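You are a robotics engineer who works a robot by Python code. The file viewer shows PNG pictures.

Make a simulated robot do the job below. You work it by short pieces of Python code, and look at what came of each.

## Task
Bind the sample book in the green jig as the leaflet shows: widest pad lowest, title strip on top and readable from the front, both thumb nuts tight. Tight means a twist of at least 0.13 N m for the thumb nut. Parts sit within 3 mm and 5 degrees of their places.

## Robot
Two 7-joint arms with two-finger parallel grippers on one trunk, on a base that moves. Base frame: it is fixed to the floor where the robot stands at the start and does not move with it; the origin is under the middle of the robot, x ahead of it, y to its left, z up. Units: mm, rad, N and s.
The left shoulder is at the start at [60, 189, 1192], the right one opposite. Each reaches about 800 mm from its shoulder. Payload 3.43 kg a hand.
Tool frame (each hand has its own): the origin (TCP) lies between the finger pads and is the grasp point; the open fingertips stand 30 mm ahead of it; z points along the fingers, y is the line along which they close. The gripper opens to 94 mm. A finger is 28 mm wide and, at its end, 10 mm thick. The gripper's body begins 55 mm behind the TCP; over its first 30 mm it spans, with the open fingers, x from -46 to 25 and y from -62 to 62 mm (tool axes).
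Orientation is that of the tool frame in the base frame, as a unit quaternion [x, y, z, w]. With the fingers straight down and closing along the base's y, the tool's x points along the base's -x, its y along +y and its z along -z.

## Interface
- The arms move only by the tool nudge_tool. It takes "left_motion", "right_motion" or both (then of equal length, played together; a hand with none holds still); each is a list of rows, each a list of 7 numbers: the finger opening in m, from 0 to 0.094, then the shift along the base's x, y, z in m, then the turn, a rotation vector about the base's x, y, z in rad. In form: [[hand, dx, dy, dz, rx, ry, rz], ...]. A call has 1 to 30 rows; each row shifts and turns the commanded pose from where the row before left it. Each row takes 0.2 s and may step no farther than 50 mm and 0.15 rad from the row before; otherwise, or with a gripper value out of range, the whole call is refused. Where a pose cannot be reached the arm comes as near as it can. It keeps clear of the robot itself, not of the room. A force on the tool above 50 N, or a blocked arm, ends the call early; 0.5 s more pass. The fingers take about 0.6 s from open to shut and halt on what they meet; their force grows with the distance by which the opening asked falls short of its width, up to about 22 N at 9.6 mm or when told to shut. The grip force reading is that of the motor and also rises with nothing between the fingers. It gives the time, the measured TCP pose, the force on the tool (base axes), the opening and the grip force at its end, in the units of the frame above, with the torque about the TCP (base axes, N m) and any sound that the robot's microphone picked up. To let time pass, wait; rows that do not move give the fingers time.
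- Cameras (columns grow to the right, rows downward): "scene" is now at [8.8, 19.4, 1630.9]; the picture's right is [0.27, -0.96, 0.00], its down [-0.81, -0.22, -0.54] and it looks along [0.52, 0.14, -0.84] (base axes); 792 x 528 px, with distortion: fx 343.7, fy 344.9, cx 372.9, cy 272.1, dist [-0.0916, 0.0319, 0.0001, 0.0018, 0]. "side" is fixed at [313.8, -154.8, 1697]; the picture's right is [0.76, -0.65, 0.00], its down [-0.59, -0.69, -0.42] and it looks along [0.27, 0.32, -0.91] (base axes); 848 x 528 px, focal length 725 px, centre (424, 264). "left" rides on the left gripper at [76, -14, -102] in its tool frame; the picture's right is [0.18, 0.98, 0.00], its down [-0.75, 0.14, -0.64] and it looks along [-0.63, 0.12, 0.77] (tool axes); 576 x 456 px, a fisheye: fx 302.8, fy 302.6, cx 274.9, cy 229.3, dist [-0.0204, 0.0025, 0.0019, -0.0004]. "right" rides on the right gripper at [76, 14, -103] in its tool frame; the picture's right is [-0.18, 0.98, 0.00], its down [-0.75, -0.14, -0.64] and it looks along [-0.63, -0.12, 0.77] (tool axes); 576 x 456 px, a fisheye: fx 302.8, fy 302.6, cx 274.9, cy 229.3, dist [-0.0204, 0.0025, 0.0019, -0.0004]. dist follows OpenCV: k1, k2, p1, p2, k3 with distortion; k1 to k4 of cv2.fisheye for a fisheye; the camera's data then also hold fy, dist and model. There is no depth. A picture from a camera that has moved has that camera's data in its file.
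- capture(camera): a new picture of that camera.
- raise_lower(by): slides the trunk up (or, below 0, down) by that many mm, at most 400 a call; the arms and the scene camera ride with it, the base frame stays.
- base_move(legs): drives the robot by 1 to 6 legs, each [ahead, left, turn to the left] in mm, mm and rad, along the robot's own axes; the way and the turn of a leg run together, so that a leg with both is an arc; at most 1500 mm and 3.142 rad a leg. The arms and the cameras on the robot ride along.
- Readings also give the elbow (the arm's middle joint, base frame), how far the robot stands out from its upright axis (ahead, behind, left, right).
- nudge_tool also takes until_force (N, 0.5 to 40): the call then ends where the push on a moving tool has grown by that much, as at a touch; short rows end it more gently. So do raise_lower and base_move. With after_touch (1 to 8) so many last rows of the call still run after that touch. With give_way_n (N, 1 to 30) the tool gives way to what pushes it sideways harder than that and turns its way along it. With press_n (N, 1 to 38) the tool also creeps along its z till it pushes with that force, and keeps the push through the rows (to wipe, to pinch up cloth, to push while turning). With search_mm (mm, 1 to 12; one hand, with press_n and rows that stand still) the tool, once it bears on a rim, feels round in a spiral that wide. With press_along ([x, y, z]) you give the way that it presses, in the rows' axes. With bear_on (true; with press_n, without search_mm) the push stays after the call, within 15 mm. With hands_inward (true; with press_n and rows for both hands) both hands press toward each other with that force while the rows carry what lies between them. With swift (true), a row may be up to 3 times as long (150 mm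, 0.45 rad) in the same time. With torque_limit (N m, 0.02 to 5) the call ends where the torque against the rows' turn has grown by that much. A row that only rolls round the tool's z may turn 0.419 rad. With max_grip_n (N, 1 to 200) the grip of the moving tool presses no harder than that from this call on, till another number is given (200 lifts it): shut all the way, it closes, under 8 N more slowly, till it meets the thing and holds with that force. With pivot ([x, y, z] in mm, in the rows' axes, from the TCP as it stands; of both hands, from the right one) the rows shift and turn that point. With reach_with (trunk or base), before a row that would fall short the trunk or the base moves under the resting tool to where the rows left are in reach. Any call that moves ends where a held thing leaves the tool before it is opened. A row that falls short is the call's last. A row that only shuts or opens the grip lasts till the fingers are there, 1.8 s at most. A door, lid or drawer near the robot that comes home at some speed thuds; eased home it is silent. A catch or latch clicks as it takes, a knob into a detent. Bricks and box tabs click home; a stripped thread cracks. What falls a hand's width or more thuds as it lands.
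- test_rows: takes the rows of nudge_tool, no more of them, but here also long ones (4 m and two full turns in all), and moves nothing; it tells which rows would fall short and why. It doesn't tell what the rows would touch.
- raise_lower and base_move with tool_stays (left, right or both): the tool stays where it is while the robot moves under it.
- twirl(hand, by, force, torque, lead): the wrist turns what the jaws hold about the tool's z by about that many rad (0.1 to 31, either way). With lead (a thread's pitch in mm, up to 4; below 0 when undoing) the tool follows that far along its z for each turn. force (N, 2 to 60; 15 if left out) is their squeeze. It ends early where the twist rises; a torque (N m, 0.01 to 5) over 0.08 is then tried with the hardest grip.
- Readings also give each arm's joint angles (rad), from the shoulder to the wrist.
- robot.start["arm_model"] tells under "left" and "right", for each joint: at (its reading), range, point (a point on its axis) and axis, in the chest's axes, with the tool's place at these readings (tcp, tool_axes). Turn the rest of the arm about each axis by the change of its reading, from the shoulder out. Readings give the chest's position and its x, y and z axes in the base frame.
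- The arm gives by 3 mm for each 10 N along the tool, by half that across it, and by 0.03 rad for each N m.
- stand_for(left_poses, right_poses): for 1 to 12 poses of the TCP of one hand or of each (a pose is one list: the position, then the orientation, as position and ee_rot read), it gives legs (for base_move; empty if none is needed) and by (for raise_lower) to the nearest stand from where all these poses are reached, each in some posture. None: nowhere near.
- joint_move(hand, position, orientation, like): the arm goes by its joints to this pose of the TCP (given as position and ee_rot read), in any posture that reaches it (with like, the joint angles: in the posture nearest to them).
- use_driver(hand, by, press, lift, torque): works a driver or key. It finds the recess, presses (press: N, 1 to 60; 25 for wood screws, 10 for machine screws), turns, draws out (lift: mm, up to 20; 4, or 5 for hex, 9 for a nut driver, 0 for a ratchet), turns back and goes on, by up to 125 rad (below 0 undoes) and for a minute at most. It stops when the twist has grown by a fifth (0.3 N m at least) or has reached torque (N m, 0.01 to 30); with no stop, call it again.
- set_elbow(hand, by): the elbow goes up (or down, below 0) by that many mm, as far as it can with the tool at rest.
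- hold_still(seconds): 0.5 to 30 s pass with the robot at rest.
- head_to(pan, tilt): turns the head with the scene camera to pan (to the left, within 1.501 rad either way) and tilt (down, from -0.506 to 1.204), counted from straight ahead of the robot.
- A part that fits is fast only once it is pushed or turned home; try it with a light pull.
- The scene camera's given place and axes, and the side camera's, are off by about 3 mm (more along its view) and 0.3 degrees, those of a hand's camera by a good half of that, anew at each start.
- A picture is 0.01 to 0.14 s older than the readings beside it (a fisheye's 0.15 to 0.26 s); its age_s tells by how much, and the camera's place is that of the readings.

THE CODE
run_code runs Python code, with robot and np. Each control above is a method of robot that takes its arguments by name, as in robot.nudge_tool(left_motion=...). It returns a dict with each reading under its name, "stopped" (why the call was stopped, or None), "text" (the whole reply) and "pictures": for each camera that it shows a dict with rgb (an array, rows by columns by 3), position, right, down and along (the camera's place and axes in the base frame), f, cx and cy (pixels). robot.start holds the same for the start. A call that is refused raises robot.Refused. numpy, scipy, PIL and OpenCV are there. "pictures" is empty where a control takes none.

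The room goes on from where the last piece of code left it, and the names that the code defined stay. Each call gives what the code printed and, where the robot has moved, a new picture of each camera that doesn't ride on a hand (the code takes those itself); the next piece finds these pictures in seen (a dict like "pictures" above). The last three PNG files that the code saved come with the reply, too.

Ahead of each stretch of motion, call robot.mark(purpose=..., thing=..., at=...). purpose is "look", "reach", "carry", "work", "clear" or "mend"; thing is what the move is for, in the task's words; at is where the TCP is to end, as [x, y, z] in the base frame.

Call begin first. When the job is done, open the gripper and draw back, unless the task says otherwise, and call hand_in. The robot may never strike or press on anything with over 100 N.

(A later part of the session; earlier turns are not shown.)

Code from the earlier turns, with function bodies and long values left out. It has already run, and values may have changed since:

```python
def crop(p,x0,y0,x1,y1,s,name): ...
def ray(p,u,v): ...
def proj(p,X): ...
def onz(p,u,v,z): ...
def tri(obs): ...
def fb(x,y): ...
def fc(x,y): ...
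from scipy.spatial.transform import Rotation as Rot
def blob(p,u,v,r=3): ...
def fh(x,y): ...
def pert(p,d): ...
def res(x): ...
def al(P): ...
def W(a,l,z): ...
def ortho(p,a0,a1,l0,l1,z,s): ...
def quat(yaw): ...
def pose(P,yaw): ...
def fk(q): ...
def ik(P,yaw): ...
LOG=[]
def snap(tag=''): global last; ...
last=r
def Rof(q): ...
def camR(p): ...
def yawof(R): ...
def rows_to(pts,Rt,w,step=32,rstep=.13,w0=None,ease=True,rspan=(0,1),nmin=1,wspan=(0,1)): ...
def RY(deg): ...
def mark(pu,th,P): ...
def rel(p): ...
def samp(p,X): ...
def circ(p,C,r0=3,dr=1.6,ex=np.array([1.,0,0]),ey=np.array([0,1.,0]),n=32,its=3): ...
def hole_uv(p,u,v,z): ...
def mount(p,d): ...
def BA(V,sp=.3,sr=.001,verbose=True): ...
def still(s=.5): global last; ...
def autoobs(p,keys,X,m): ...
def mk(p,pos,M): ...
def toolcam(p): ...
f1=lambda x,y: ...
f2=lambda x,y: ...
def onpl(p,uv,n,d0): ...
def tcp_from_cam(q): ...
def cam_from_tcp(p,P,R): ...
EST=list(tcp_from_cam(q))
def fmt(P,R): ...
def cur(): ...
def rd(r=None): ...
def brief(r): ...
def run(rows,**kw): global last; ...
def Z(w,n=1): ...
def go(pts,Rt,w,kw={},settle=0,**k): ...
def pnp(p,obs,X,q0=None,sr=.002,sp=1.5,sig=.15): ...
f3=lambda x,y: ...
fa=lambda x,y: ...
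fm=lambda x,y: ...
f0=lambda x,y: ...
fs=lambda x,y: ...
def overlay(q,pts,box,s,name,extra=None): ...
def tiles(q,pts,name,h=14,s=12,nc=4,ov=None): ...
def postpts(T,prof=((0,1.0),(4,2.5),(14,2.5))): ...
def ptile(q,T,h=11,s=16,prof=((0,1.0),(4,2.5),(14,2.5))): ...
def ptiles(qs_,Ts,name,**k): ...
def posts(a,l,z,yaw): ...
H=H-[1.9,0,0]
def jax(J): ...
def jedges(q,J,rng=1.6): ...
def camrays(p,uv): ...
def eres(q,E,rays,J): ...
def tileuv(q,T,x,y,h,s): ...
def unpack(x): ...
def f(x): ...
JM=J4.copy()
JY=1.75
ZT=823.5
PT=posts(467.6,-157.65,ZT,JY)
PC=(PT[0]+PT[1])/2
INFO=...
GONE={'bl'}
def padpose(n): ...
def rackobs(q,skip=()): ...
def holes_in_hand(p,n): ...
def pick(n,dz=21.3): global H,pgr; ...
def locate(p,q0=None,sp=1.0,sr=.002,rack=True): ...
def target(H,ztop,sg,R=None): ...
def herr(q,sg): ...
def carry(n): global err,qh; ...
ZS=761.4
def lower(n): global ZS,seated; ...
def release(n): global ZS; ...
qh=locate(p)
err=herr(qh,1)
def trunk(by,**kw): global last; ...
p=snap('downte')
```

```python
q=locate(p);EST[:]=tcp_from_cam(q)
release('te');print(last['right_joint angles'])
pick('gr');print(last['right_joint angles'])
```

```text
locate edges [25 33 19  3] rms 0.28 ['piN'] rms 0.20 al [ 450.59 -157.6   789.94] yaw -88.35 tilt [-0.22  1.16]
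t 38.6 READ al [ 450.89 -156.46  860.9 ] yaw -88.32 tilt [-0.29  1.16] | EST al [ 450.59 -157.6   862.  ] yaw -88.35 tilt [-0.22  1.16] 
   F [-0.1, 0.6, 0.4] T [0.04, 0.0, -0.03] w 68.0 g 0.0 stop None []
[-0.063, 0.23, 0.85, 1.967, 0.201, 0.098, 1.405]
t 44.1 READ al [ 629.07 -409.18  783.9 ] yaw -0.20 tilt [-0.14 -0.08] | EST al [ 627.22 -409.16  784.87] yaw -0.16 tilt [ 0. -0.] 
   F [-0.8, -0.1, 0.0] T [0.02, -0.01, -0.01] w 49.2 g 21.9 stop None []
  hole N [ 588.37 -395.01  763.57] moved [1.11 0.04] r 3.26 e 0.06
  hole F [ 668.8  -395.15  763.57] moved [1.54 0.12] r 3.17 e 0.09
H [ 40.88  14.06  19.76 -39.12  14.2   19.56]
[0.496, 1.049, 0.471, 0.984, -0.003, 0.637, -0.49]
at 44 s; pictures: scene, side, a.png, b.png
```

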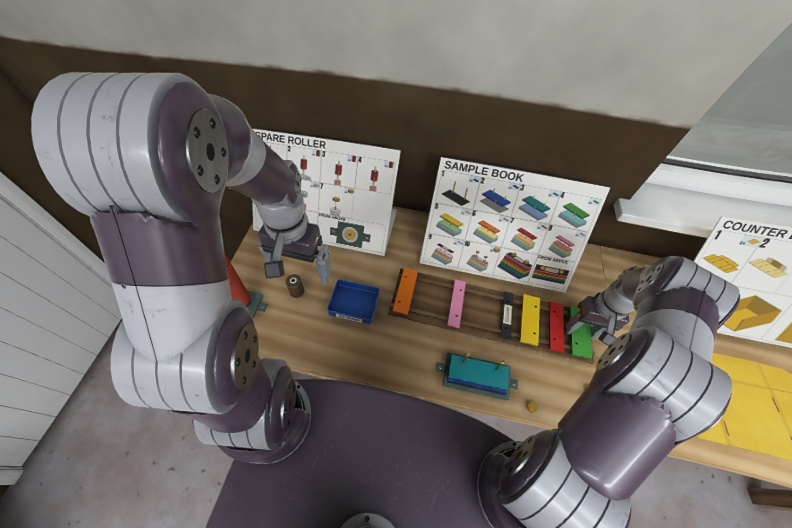

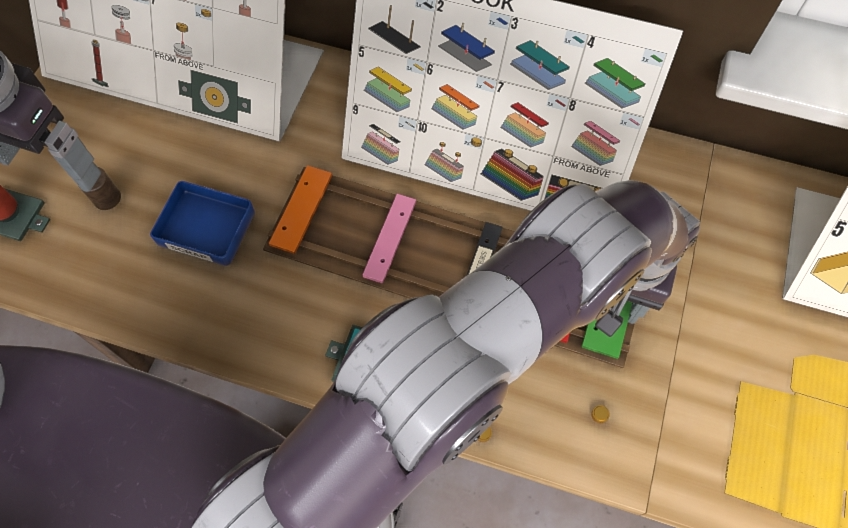

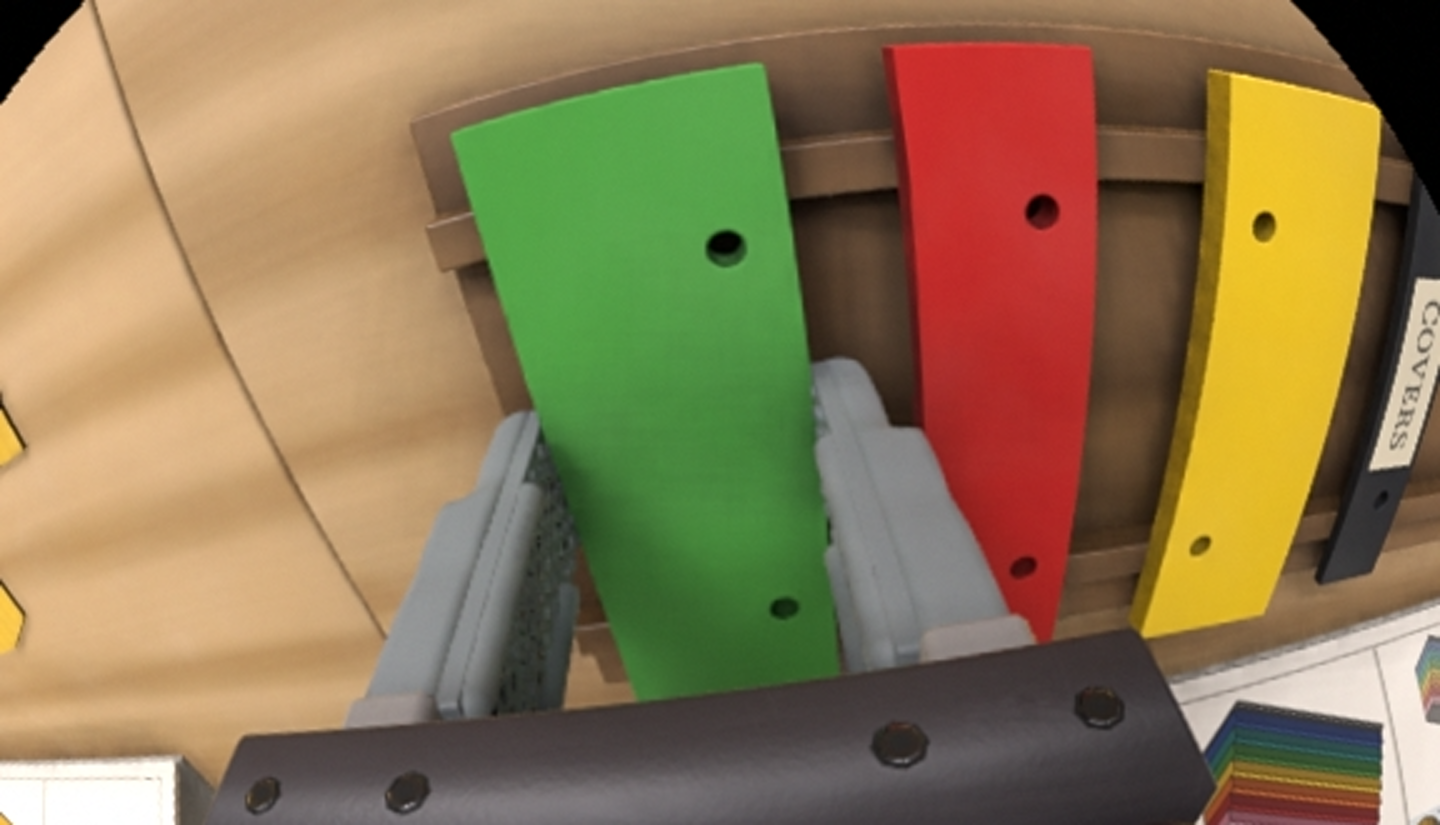

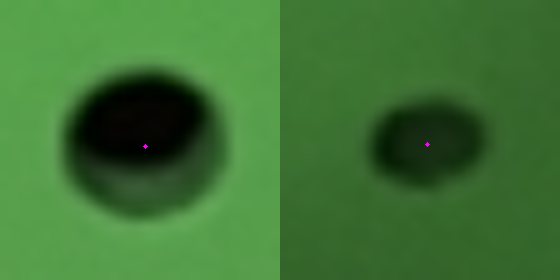

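```python
def target(H,ztop,sg,R=None):
    d=H[0]-H[1]
    if R is None:R=RY(-sg*90+JY+np.degrees(np.arctan2(d[1],d[0])))
    return np.r_[PC[:2],ztop]-R.apply(H.mean(0)),R
BIAS={1:np.zeros(3),-1:np.zeros(3)}
GONE.add('gr');q=locate(pgr);EST[0]=tcp_from_cam(q)[0]
carry('gr');print(last['right_joint angles'])
```

```text
locate edges [0 0 0 0] rms 0.00 ['reF', 'reN', 'tiF', 'yeF'] rms 0.16 al [ 627.95 -409.2   784.12] yaw -0.03 tilt [-0.19 -0.04]
t 48.5 READ al [ 453.35 -158.21  855.5 ] yaw -88.42 tilt [ 0.31 -0.08] | EST al [ 453.5  -158.94  855.16] yaw -88.35 tilt [-0. -0.] 
   F [-0.3, -0.9, -0.3] T [0.04, -0.03, 0.02] w 49.2 g 22.3 stop None []
locate edges [ 3  3 19  0] rms 0.22 ['piF', 'piN', 'reF', 'tiN', 'yeF', 'yeN'] rms 0.12 al [ 453.04 -158.2   855.61] yaw -88.36 tilt [ 0.38 -0.15]
post minus hole L,R [  0.33  -0.69 -12.33   0.33  -0.69 -12.75]
[-0.075, 0.211, 0.913, 1.92, -0.028, 0.091, 1.646]
at 49 s; pictures: scene, side, a.png, b.png
```

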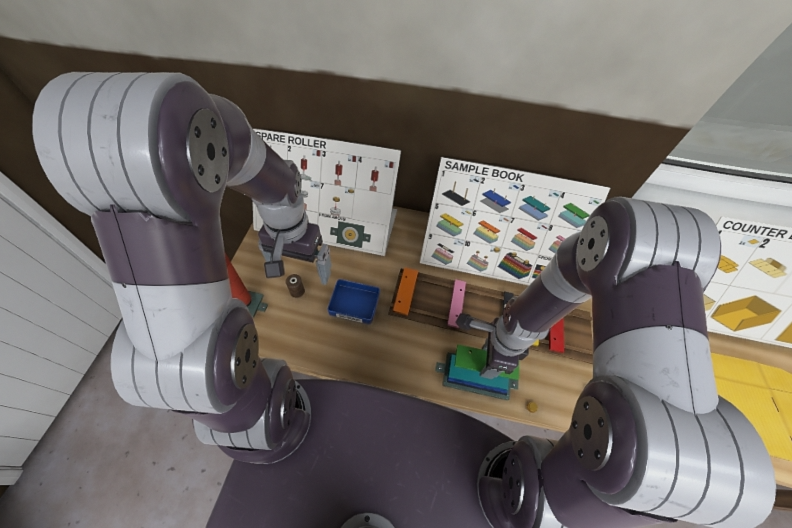

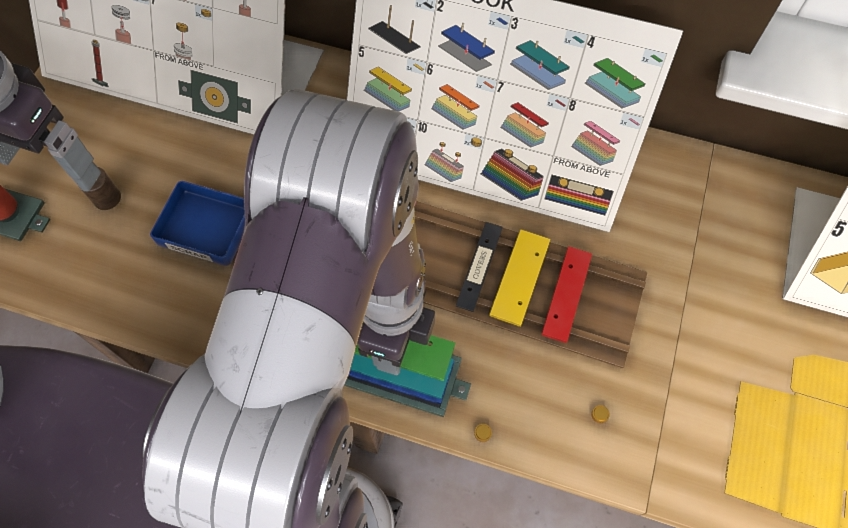

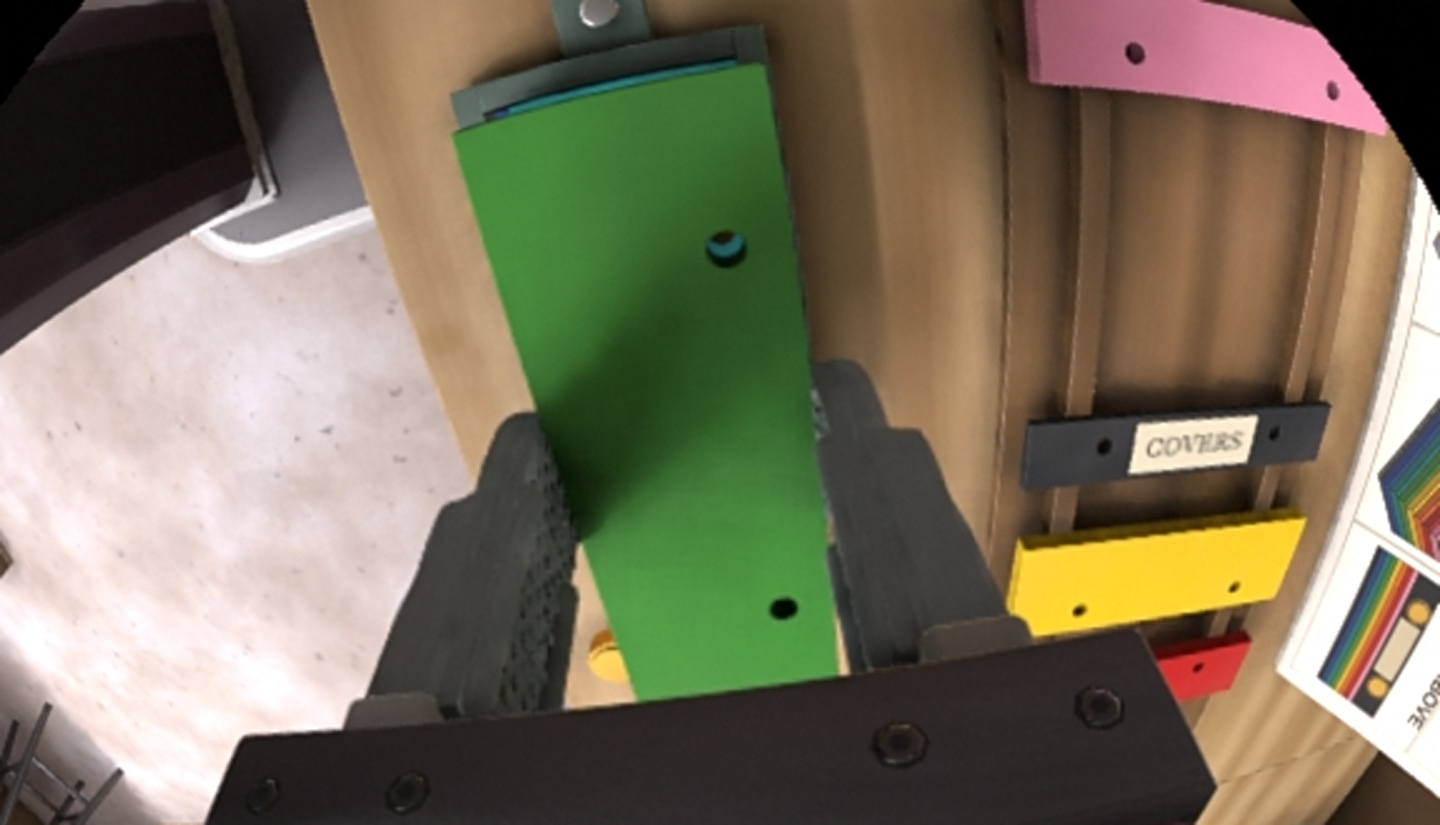

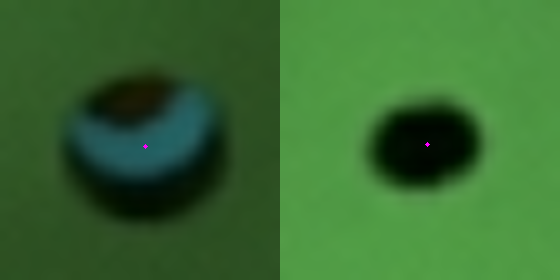

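```python
Pa,Ra=tcp_from_cam(qh);e=err.mean(0);EST[0]=Pa.copy()
zf=ZS+7+H[:,2].mean()
go([Pa+W(e[0],e[1],-4)],None,0)
trunk(float(zf-2.5-EST[0][2]),until_force=7)
print('gap',last['right_position'][2]-zf)
p=snap('downgr');crop(p,0,0,576,330,2.5,'c.png');q=locate(p);herr(q,1)
```

```text
t 49.2 READ al [ 453.37 -158.57  851.4 ] yaw -88.42 tilt [ 0.31 -0.08] | EST al [ 453.37 -158.88  851.61] yaw -88.35 tilt [-0. -0.] 
   F [0.5, -0.4, -1.4] T [0.0, 0.03, 0.01] w 49.2 g 22.1 stop None []
t 53.2 READ al [ 452.9 -159.8  797.5] yaw -88.57 tilt [ 0.47 -0.12] | EST al [ 453.37 -158.88  797.5 ] yaw -88.35 tilt [-0. -0.] 
   F [-0.8, 0.5, -1.1] T [-0.01, 0.0, -0.02] w 49.2 g 22.3 stop the force on the tool changed by as much as was asked; the commanded pose is now the measured one ['stopped: the force on the tool changed by as much as was asked; the commanded pose is now the measured one']
[-0.072, 0.211, 0.925, 1.908, -0.03, 0.089, 1.646] [115.8, 80.5, 1077.5]
gap 2.4409779687019864
locate edges [28 31 18  4] rms 0.36 ['piN', 'tiN'] rms 0.13 al [ 453.04 -159.21  797.76] yaw -88.39 tilt [ 0.31 -0.16]
post minus hole L,R [ 0.33  0.34 45.54  0.38  0.34 45.11]
at 53 s; pictures: scene, side, c.png
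```

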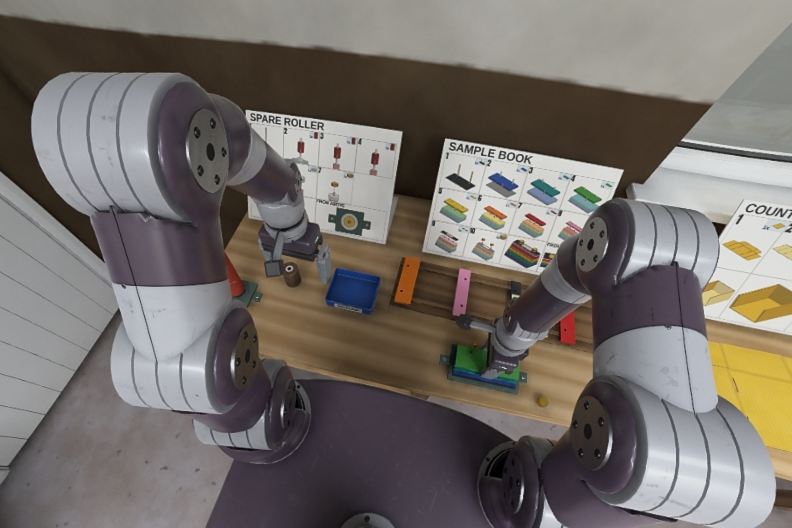

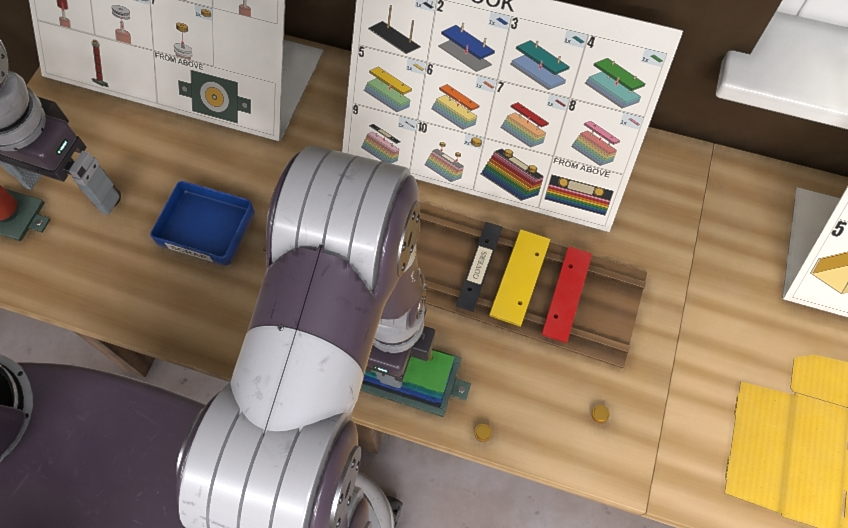

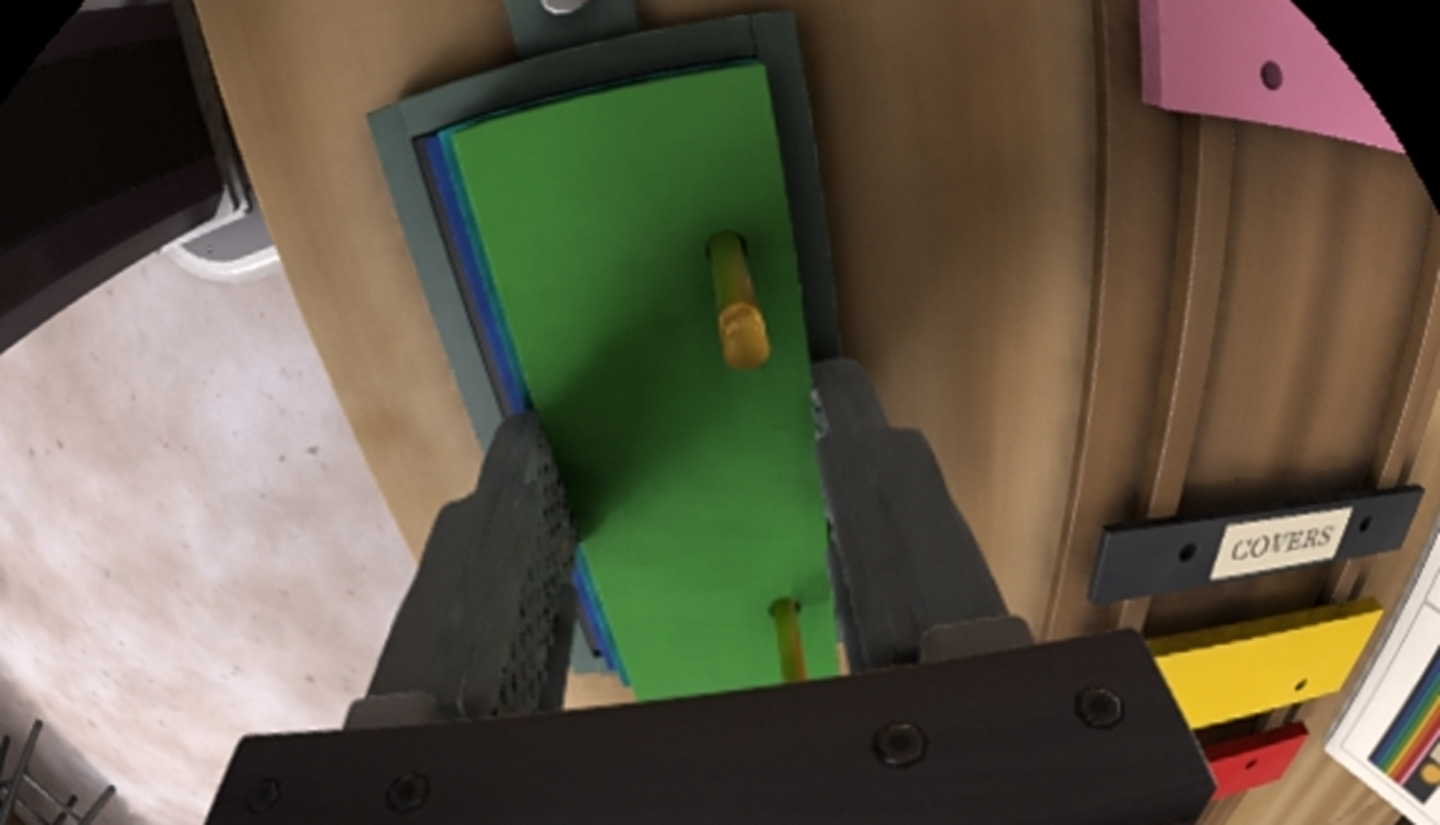

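```python
EST[:]=tcp_from_cam(q)
def release(n,settle=0):
    global ZS
    w,sg,name=INFO[n];ZS+=3 if n=='ti' else 7
    P=EST[0].copy();P[2]=864;mark('clear',name,P)
    run(Z(w+13,2)+rows_to([P],None,w+13,step=30)+Z(w+13,settle))
release('gr',2)
p=snap('cleargr');q=locate(p);print(last['right_joint angles'])
def outline(w,z):
    o,U,Vv=jax(JM);c=np.r_[PC[:2],z]
    return [c+U*u+Vv*v for u in(11,11-w) for v in np.linspace(-70,70,8)]+[c+Vv*40,c-Vv*40]
overlay(q,outline(50,ZS),(170,0,370,250),5,'a.png');
```

```text
t 54.9 READ al [ 452.35 -158.33  862.5 ] yaw -88.57 tilt [ 0.47 -0.12] | EST al [ 453.04 -159.21  864.  ] yaw -88.39 tilt [ 0.31 -0.16] 
   F [-1.0, -0.1, -0.1] T [0.02, 0.0, -0.04] w 63.0 g 0.0 stop None []
locate edges [61 61 19  5] rms 0.28 ['piF', 'piN', 'reF', 'tiF', 'tiN', 'yeF', 'yeN'] rms 0.10 al [ 452.74 -159.23  861.79] yaw -88.32 tilt [ 0.59 -0.2 ]
[-0.072, 0.026, 0.801, 2.032, -0.01, 0.274, 1.625]
at 55 s; pictures: scene, side, a.png
```

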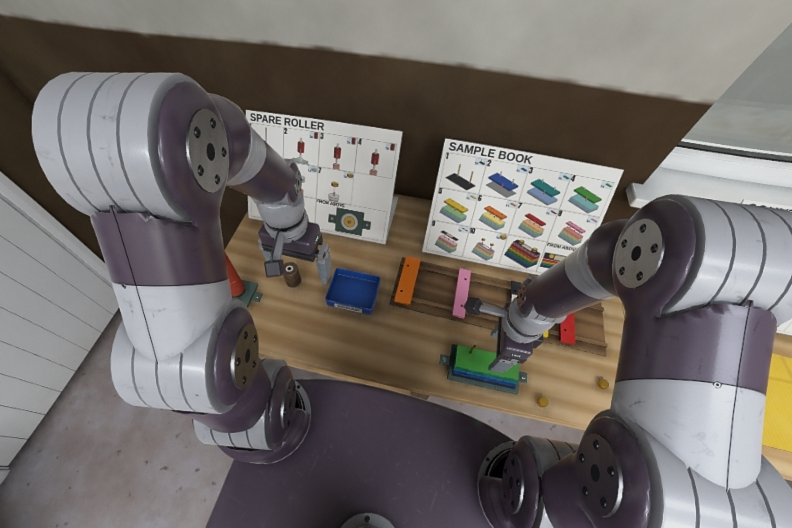

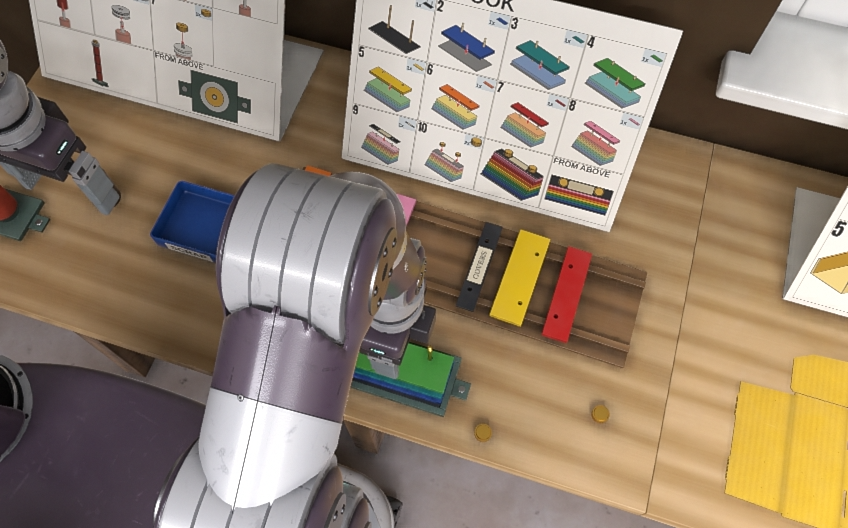

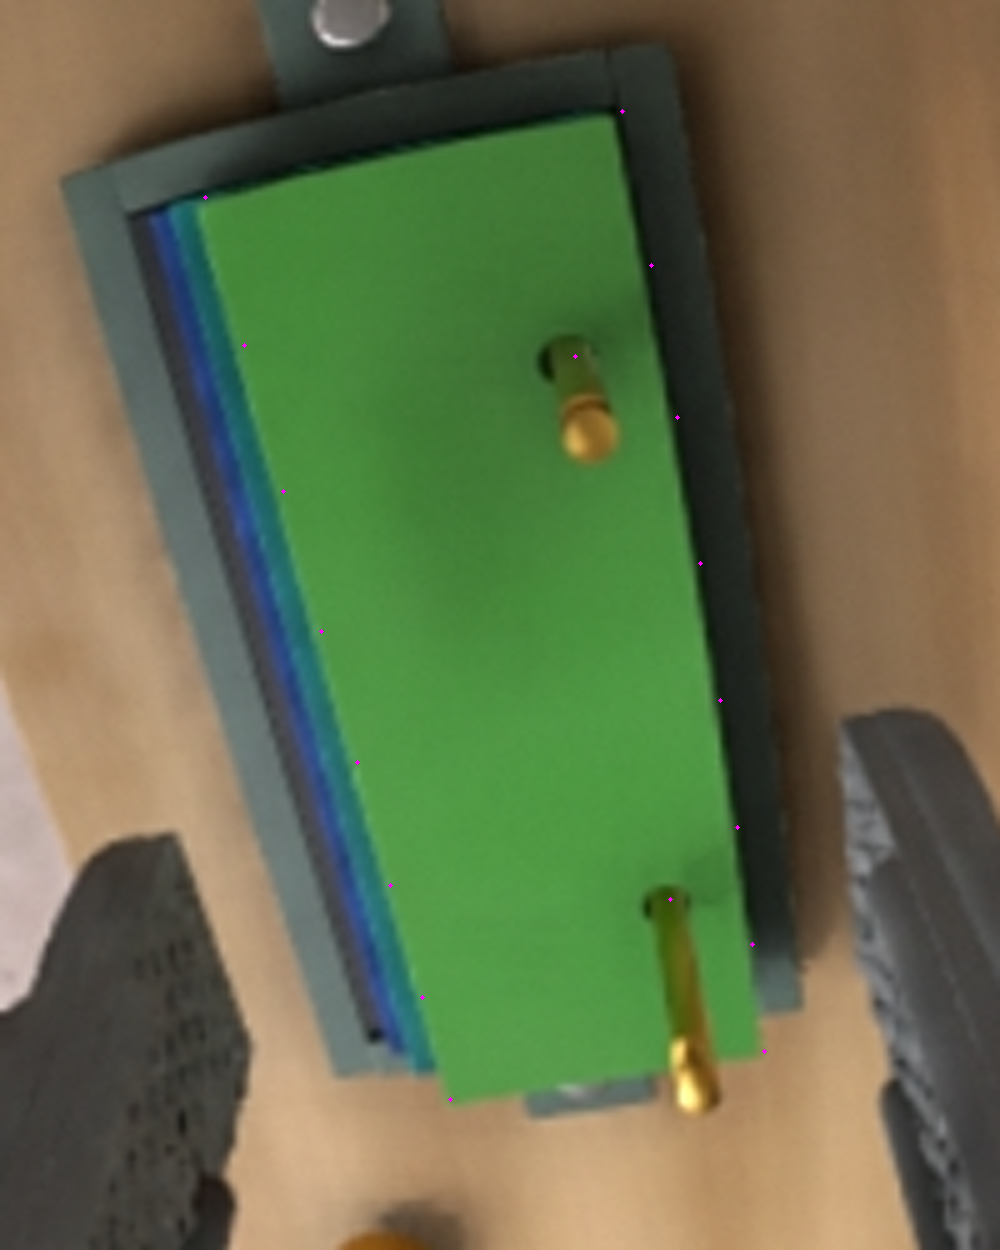

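```python
f5=lambda x,y:(170+(x+.5)/5-.5,(y+.5)/5-.5)
print(al(onz(q,*f5(590,435),821)),al(onz(q,*f5(695,1090),821)),[al(t) for t in PT])
EST[0]=tcp_from_cam(q)[0]
pick('ye',21.8);print(last['right_joint angles'])
GONE.add('ye');q=locate(pgr);EST[0]=tcp_from_cam(q)[0]
```

```text
[ 465.94 -117.46  821.  ] [ 467.9  -197.07  821.  ] [array([ 466.38, -117.67,  823.5 ]), array([ 468.82, -197.63,  823.5 ])]
t 59.7 READ al [ 629.58 -277.71  785.9 ] yaw -1.15 tilt [-0.25 -0.05] | EST al [ 628.67 -277.08  785.37] yaw -1.17 tilt [-0.  0.] 
   F [-0.1, 0.0, -1.0] T [-0.01, -0.03, 0.02] w 44.4 g 21.5 stop None []
  hole N [ 588.22 -288.31  763.56] moved [-0.21 -0.55] r 3.22 e 0.06
  hole F [ 668.34 -289.96  763.58] moved [-0.1  -0.57] r 3.14 e 0.09
H [ 41.1  -11.35  22.29 -38.9  -11.41  21.94]
[0.23, 0.738, 0.569, 1.281, -0.002, 0.559, -0.209]
locate edges [0 0 0 0] rms 0.00 ['piF', 'reN', 'tiF', 'tiN'] rms 0.11 al [ 628.98 -277.76  786.52] yaw -1.09 tilt [-0.32 -0.08]
at 60 s; pictures: scene, side, a.png, b.png
```

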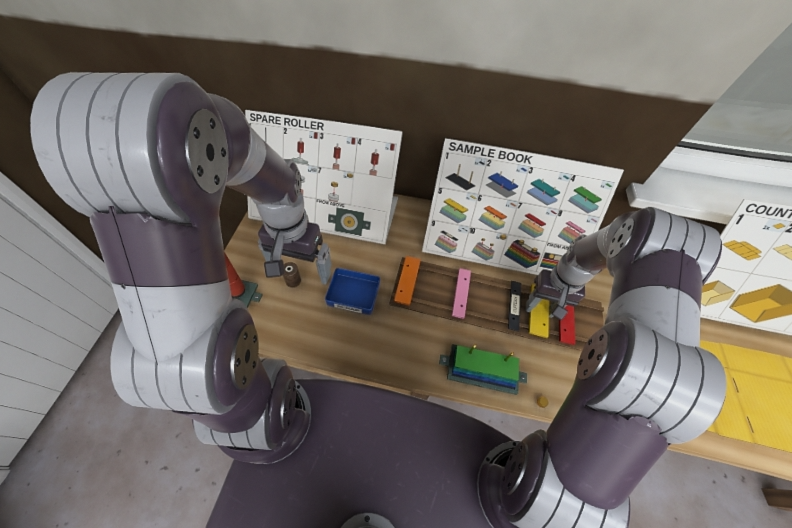

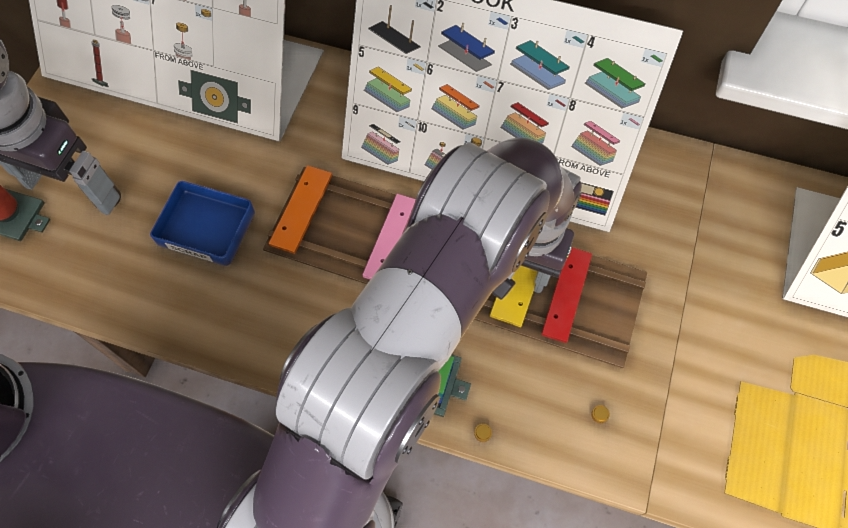

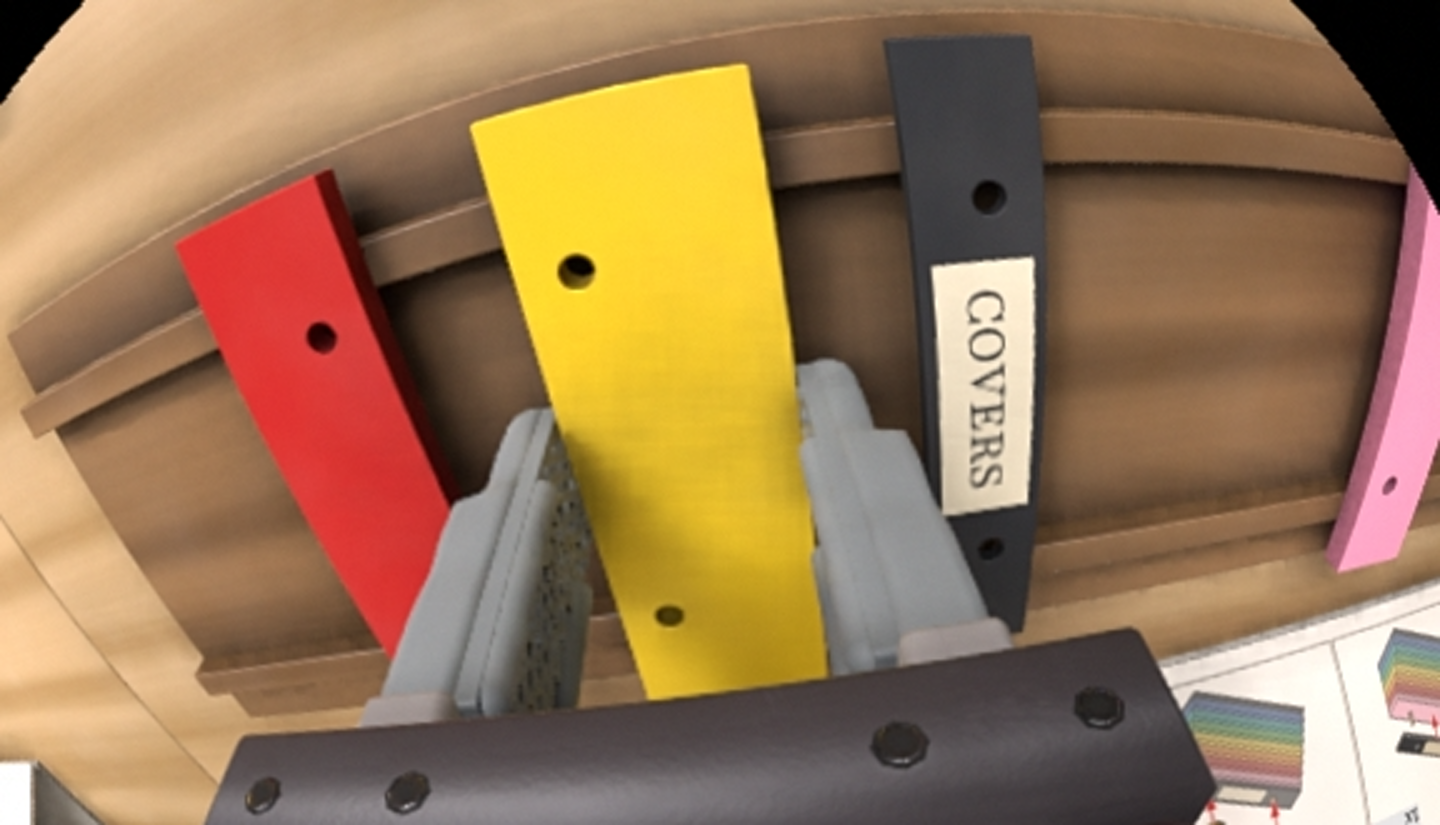

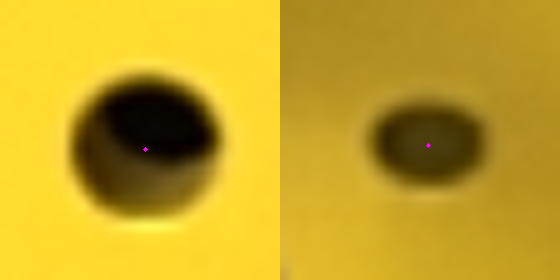

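```python
PT=posts(467.15,-157.6,ZT,1.68);JY=1.68;PC=(PT[0]+PT[1])/2
carry('ye');print(last['right_joint angles'])
```

```text
t 64.6 READ al [ 456.52 -155.07  858.5 ] yaw 91.68 tilt [-0.14 -0.22] | EST al [ 455.74 -156.84  857.61] yaw 91.72 tilt [ 0. -0.] 
   F [-1.3, -0.1, 0.2] T [0.03, 0.02, -0.01] w 44.4 g 21.6 stop None []
locate edges [ 3 45  0 17] rms 0.15 ['piF', 'piN', 'tiF', 'tiN'] rms 0.18 al [ 456.51 -155.39  858.08] yaw 91.65 tilt [-0.15 -0.25]
post minus hole L,R [ -0.76  -1.34 -12.45  -0.66  -1.34 -12.44]
[-0.084, 0.059, 0.798, 2.012, -0.012, 0.272, -1.503]
at 65 s; pictures: scene, side, a.png, b.png
```

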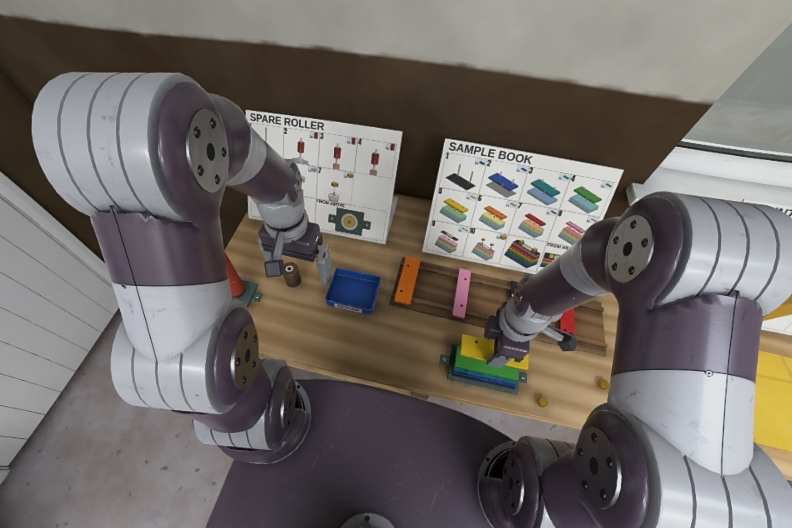

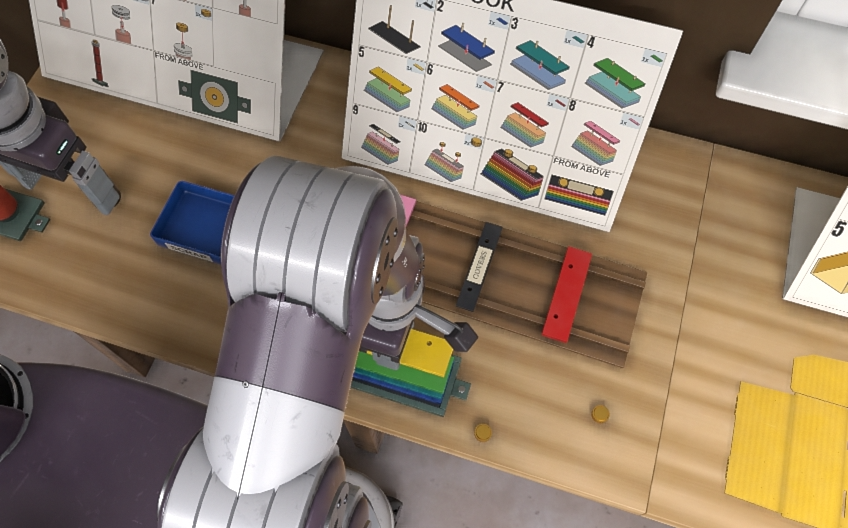

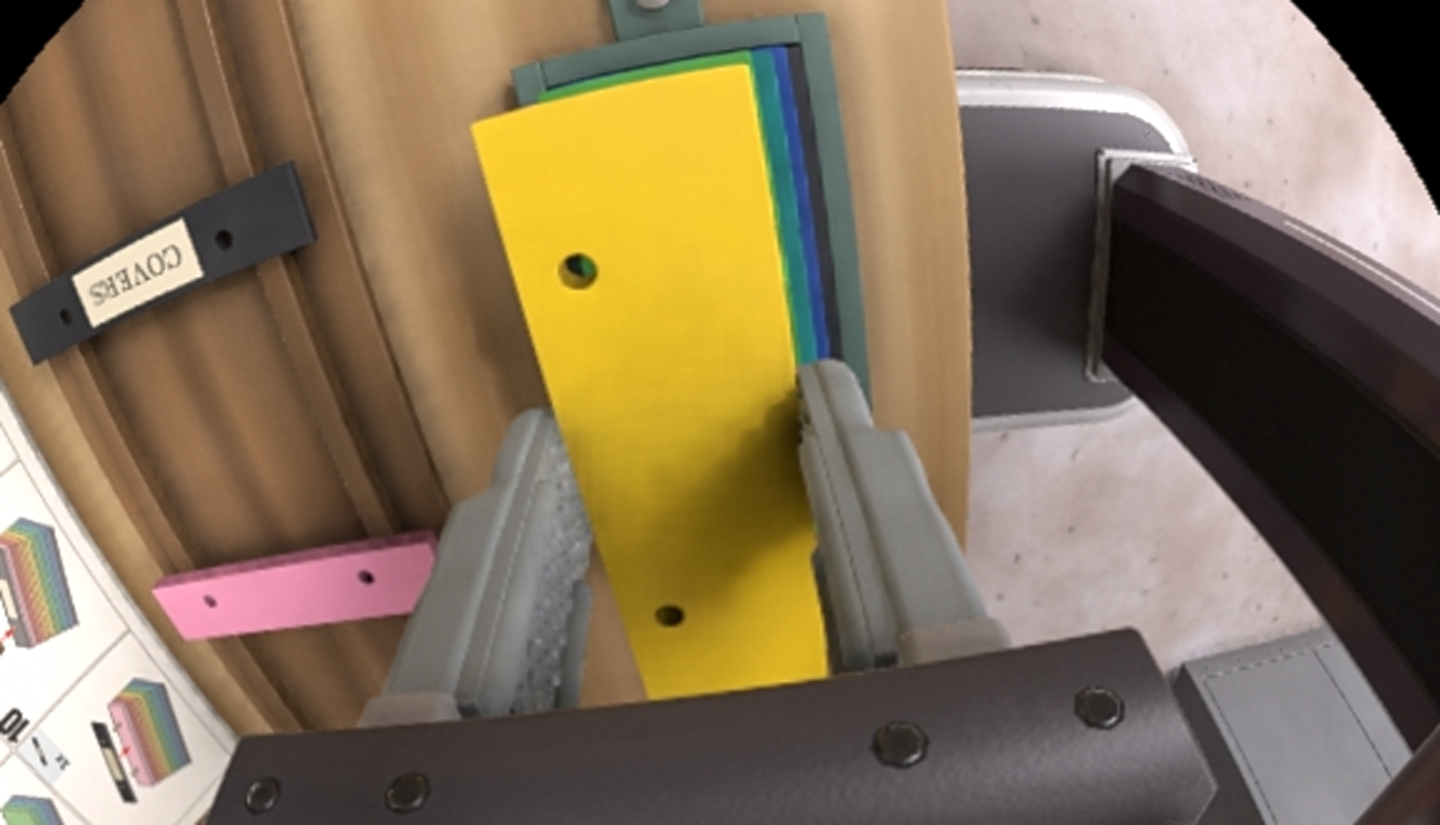

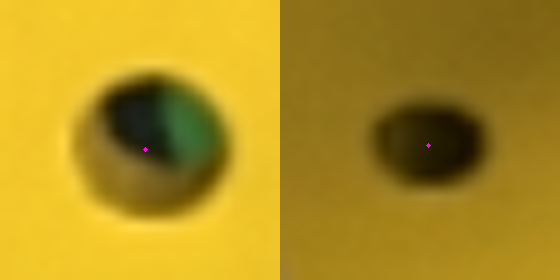

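```python
def lower(n,uf=6):
    global ZS,seated
    w,sg,name=INFO[n];th=3 if n=='ti' else 7
    Pa,Ra=tcp_from_cam(qh);e=err.mean(0);dy=np.degrees((err[1,0]-err[0,0])/80)
    zf=ZS+max(th+H[:,2].mean(),29);EST[0]=Pa.copy();P,R=cur()
    cor=W(e[0],e[1],0);Rn=Rot.from_euler('z',np.radians(dy))*R
    D=Pa[2]-zf+3.5-2;k=int(np.ceil(D/5))
    rows=[[0.]+[float(x) for x in (cor+[0,0,-2])/1000]+[0,0,float(np.radians(dy))]]+[[0.,0,0,float(-D/k/1000),0,0,0]]*k
    r=run(rows,until_force=uf)
    if r['stopped']:EST[:]=[np.r_[(P+cor)[:2],r['right_position'][2]],Rn]
    gap=r['right_position'][2]-zf;seated=abs(gap)<2.2;print('gap to expected seat %.2f'%gap,r['right_joint angles'])
    p=snap('down'+n);crop(p,0,0,576,330,2.5,'c.png');herr(locate(p),sg);return seated
if lower('ye'):release('ye')
```

```text
t 67.8 READ al [ 455.89 -156.78  806.4 ] yaw 91.68 tilt [-0.14 -0.22] | EST al [ 455.89 -156.78  806.4 ] yaw 91.68 tilt [-0.14 -0.22] 
   F [1.2, 0.6, -1.0] T [-0.05, -0.01, 0.03] w 44.4 g 22.4 stop stopped in row 13 (right hand): the force on the tool changed by as much as was asked; the commanded pose now lies on the row's line, as far along as the tool got ["stopped in row 13 (right hand): the force on the tool changed by as much as was asked; the commanded pose now lies on the row's line, as far along as the tool got"]
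gap to expected seat 1.89 [-0.08, 0.201, 0.888, 1.927, -0.028, 0.127, -1.492]
locate edges [ 3 38  0 12] rms 0.16 ['piN', 'tiN'] rms 0.19 al [ 455.8  -156.45  807.01] yaw 91.68 tilt [-0.18 -0.24]
post minus hole L,R [-0.02 -0.29 38.62  0.04 -0.29 38.64]
t 69.3 READ al [ 453.97 -156.72  864.1 ] yaw 91.68 tilt [-0.14 -0.22] | EST al [ 455.8  -156.73  864.  ] yaw 91.79 tilt [ 0. -0.] 
   F [-0.3, 0.9, -0.5] T [-0.02, -0.01, -0.01] w 58.2 g 0.0 stop None []
at 69 s; pictures: scene, side, c.png
```

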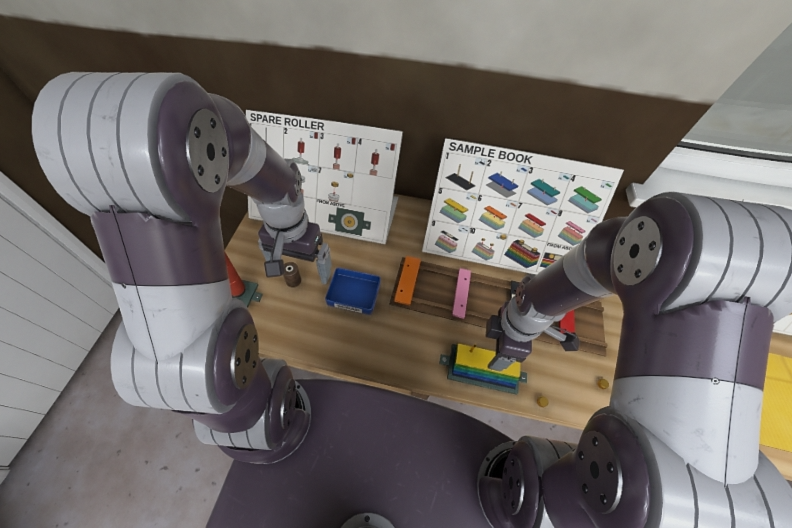

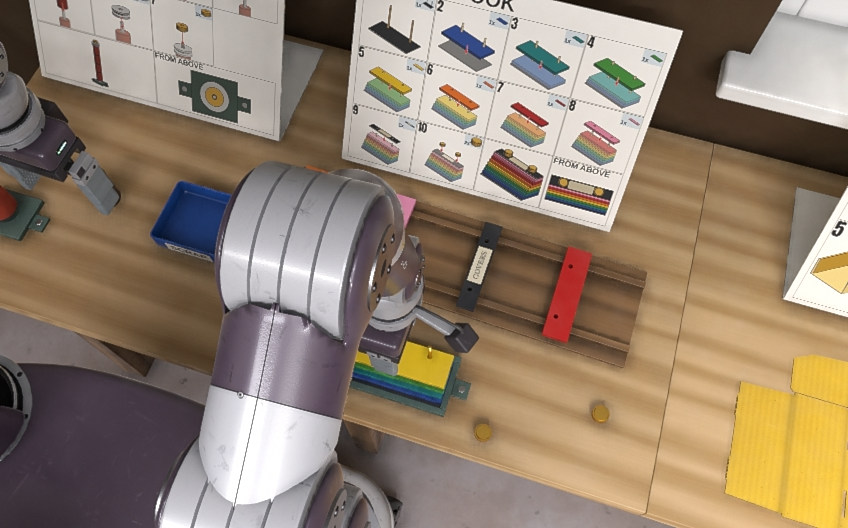

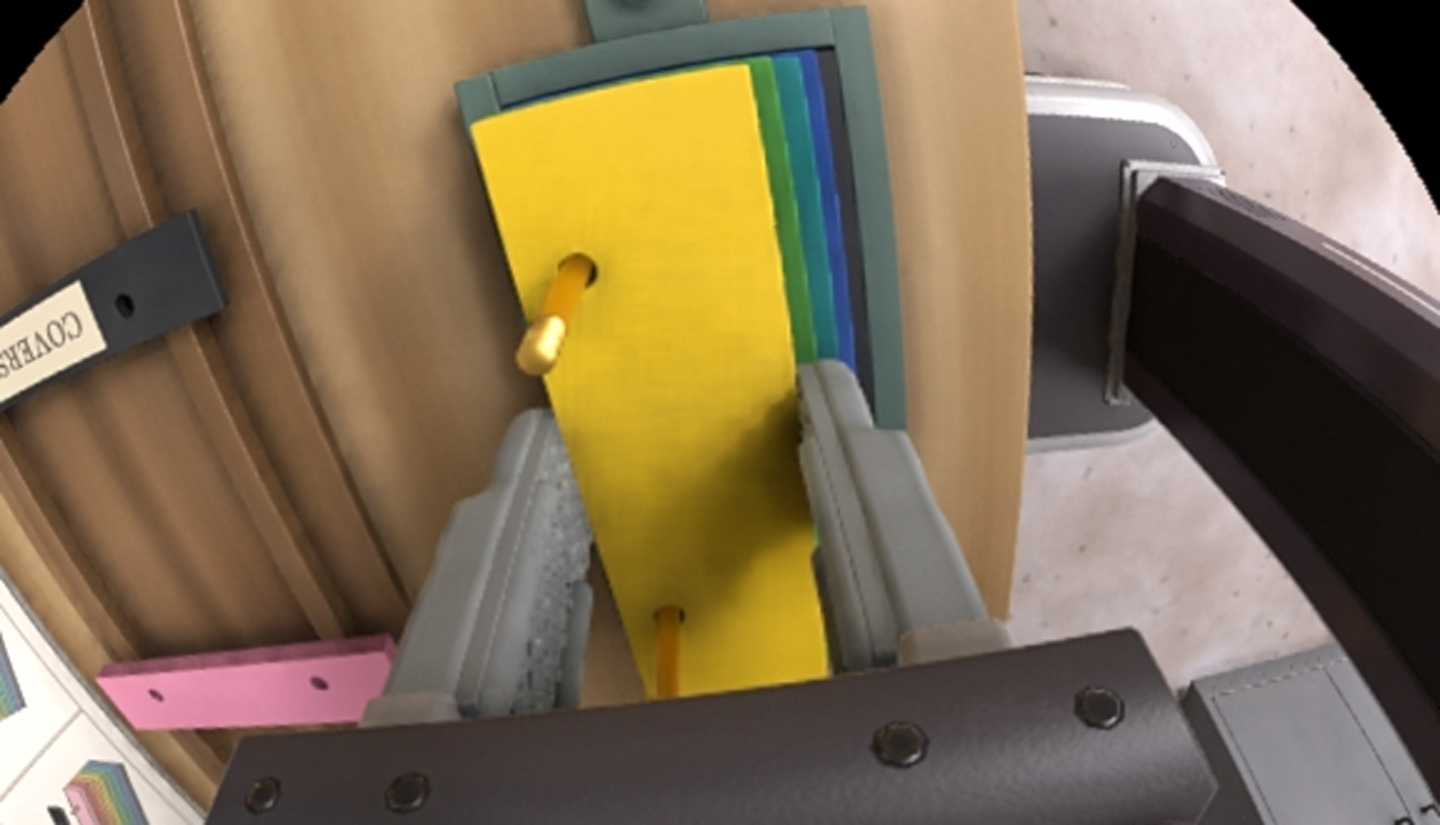

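```python
ZS=783.5
pick('or',21.8);print(last['right_joint angles'])
GONE.add('or');q=locate(pgr);EST[0]=tcp_from_cam(q)[0]
```

```text
t 74.3 READ al [626.12  57.83 786.5 ] yaw 0.38 tilt [-0.11  0.03] | EST al [625.94  59.22 785.36] yaw 0.26 tilt [ 0. -0.] 
   F [0.1, -0.5, -0.4] T [0.0, 0.02, 0.05] w 39.1 g 22.0 stop None []
  hole N [586.77  66.67 763.56] moved [ 0.87 -1.37] r 3.24 e 0.05
  hole F [667.54  67.18 763.57] moved [ 1.64 -1.22] r 3.20 e 0.08
H [ 39.59   9.14  21.81 -40.41   9.11  21.65]
[-0.504, 0.901, 0.449, 1.098, 0.002, 0.695, 0.497]
locate edges [0 0 0 0] rms 0.00 ['piF', 'piN'] rms 0.07 al [625.72  59.11 785.66] yaw 0.51 tilt [-0.2   0.01]
at 74 s; pictures: scene, side, a.png, b.png
```

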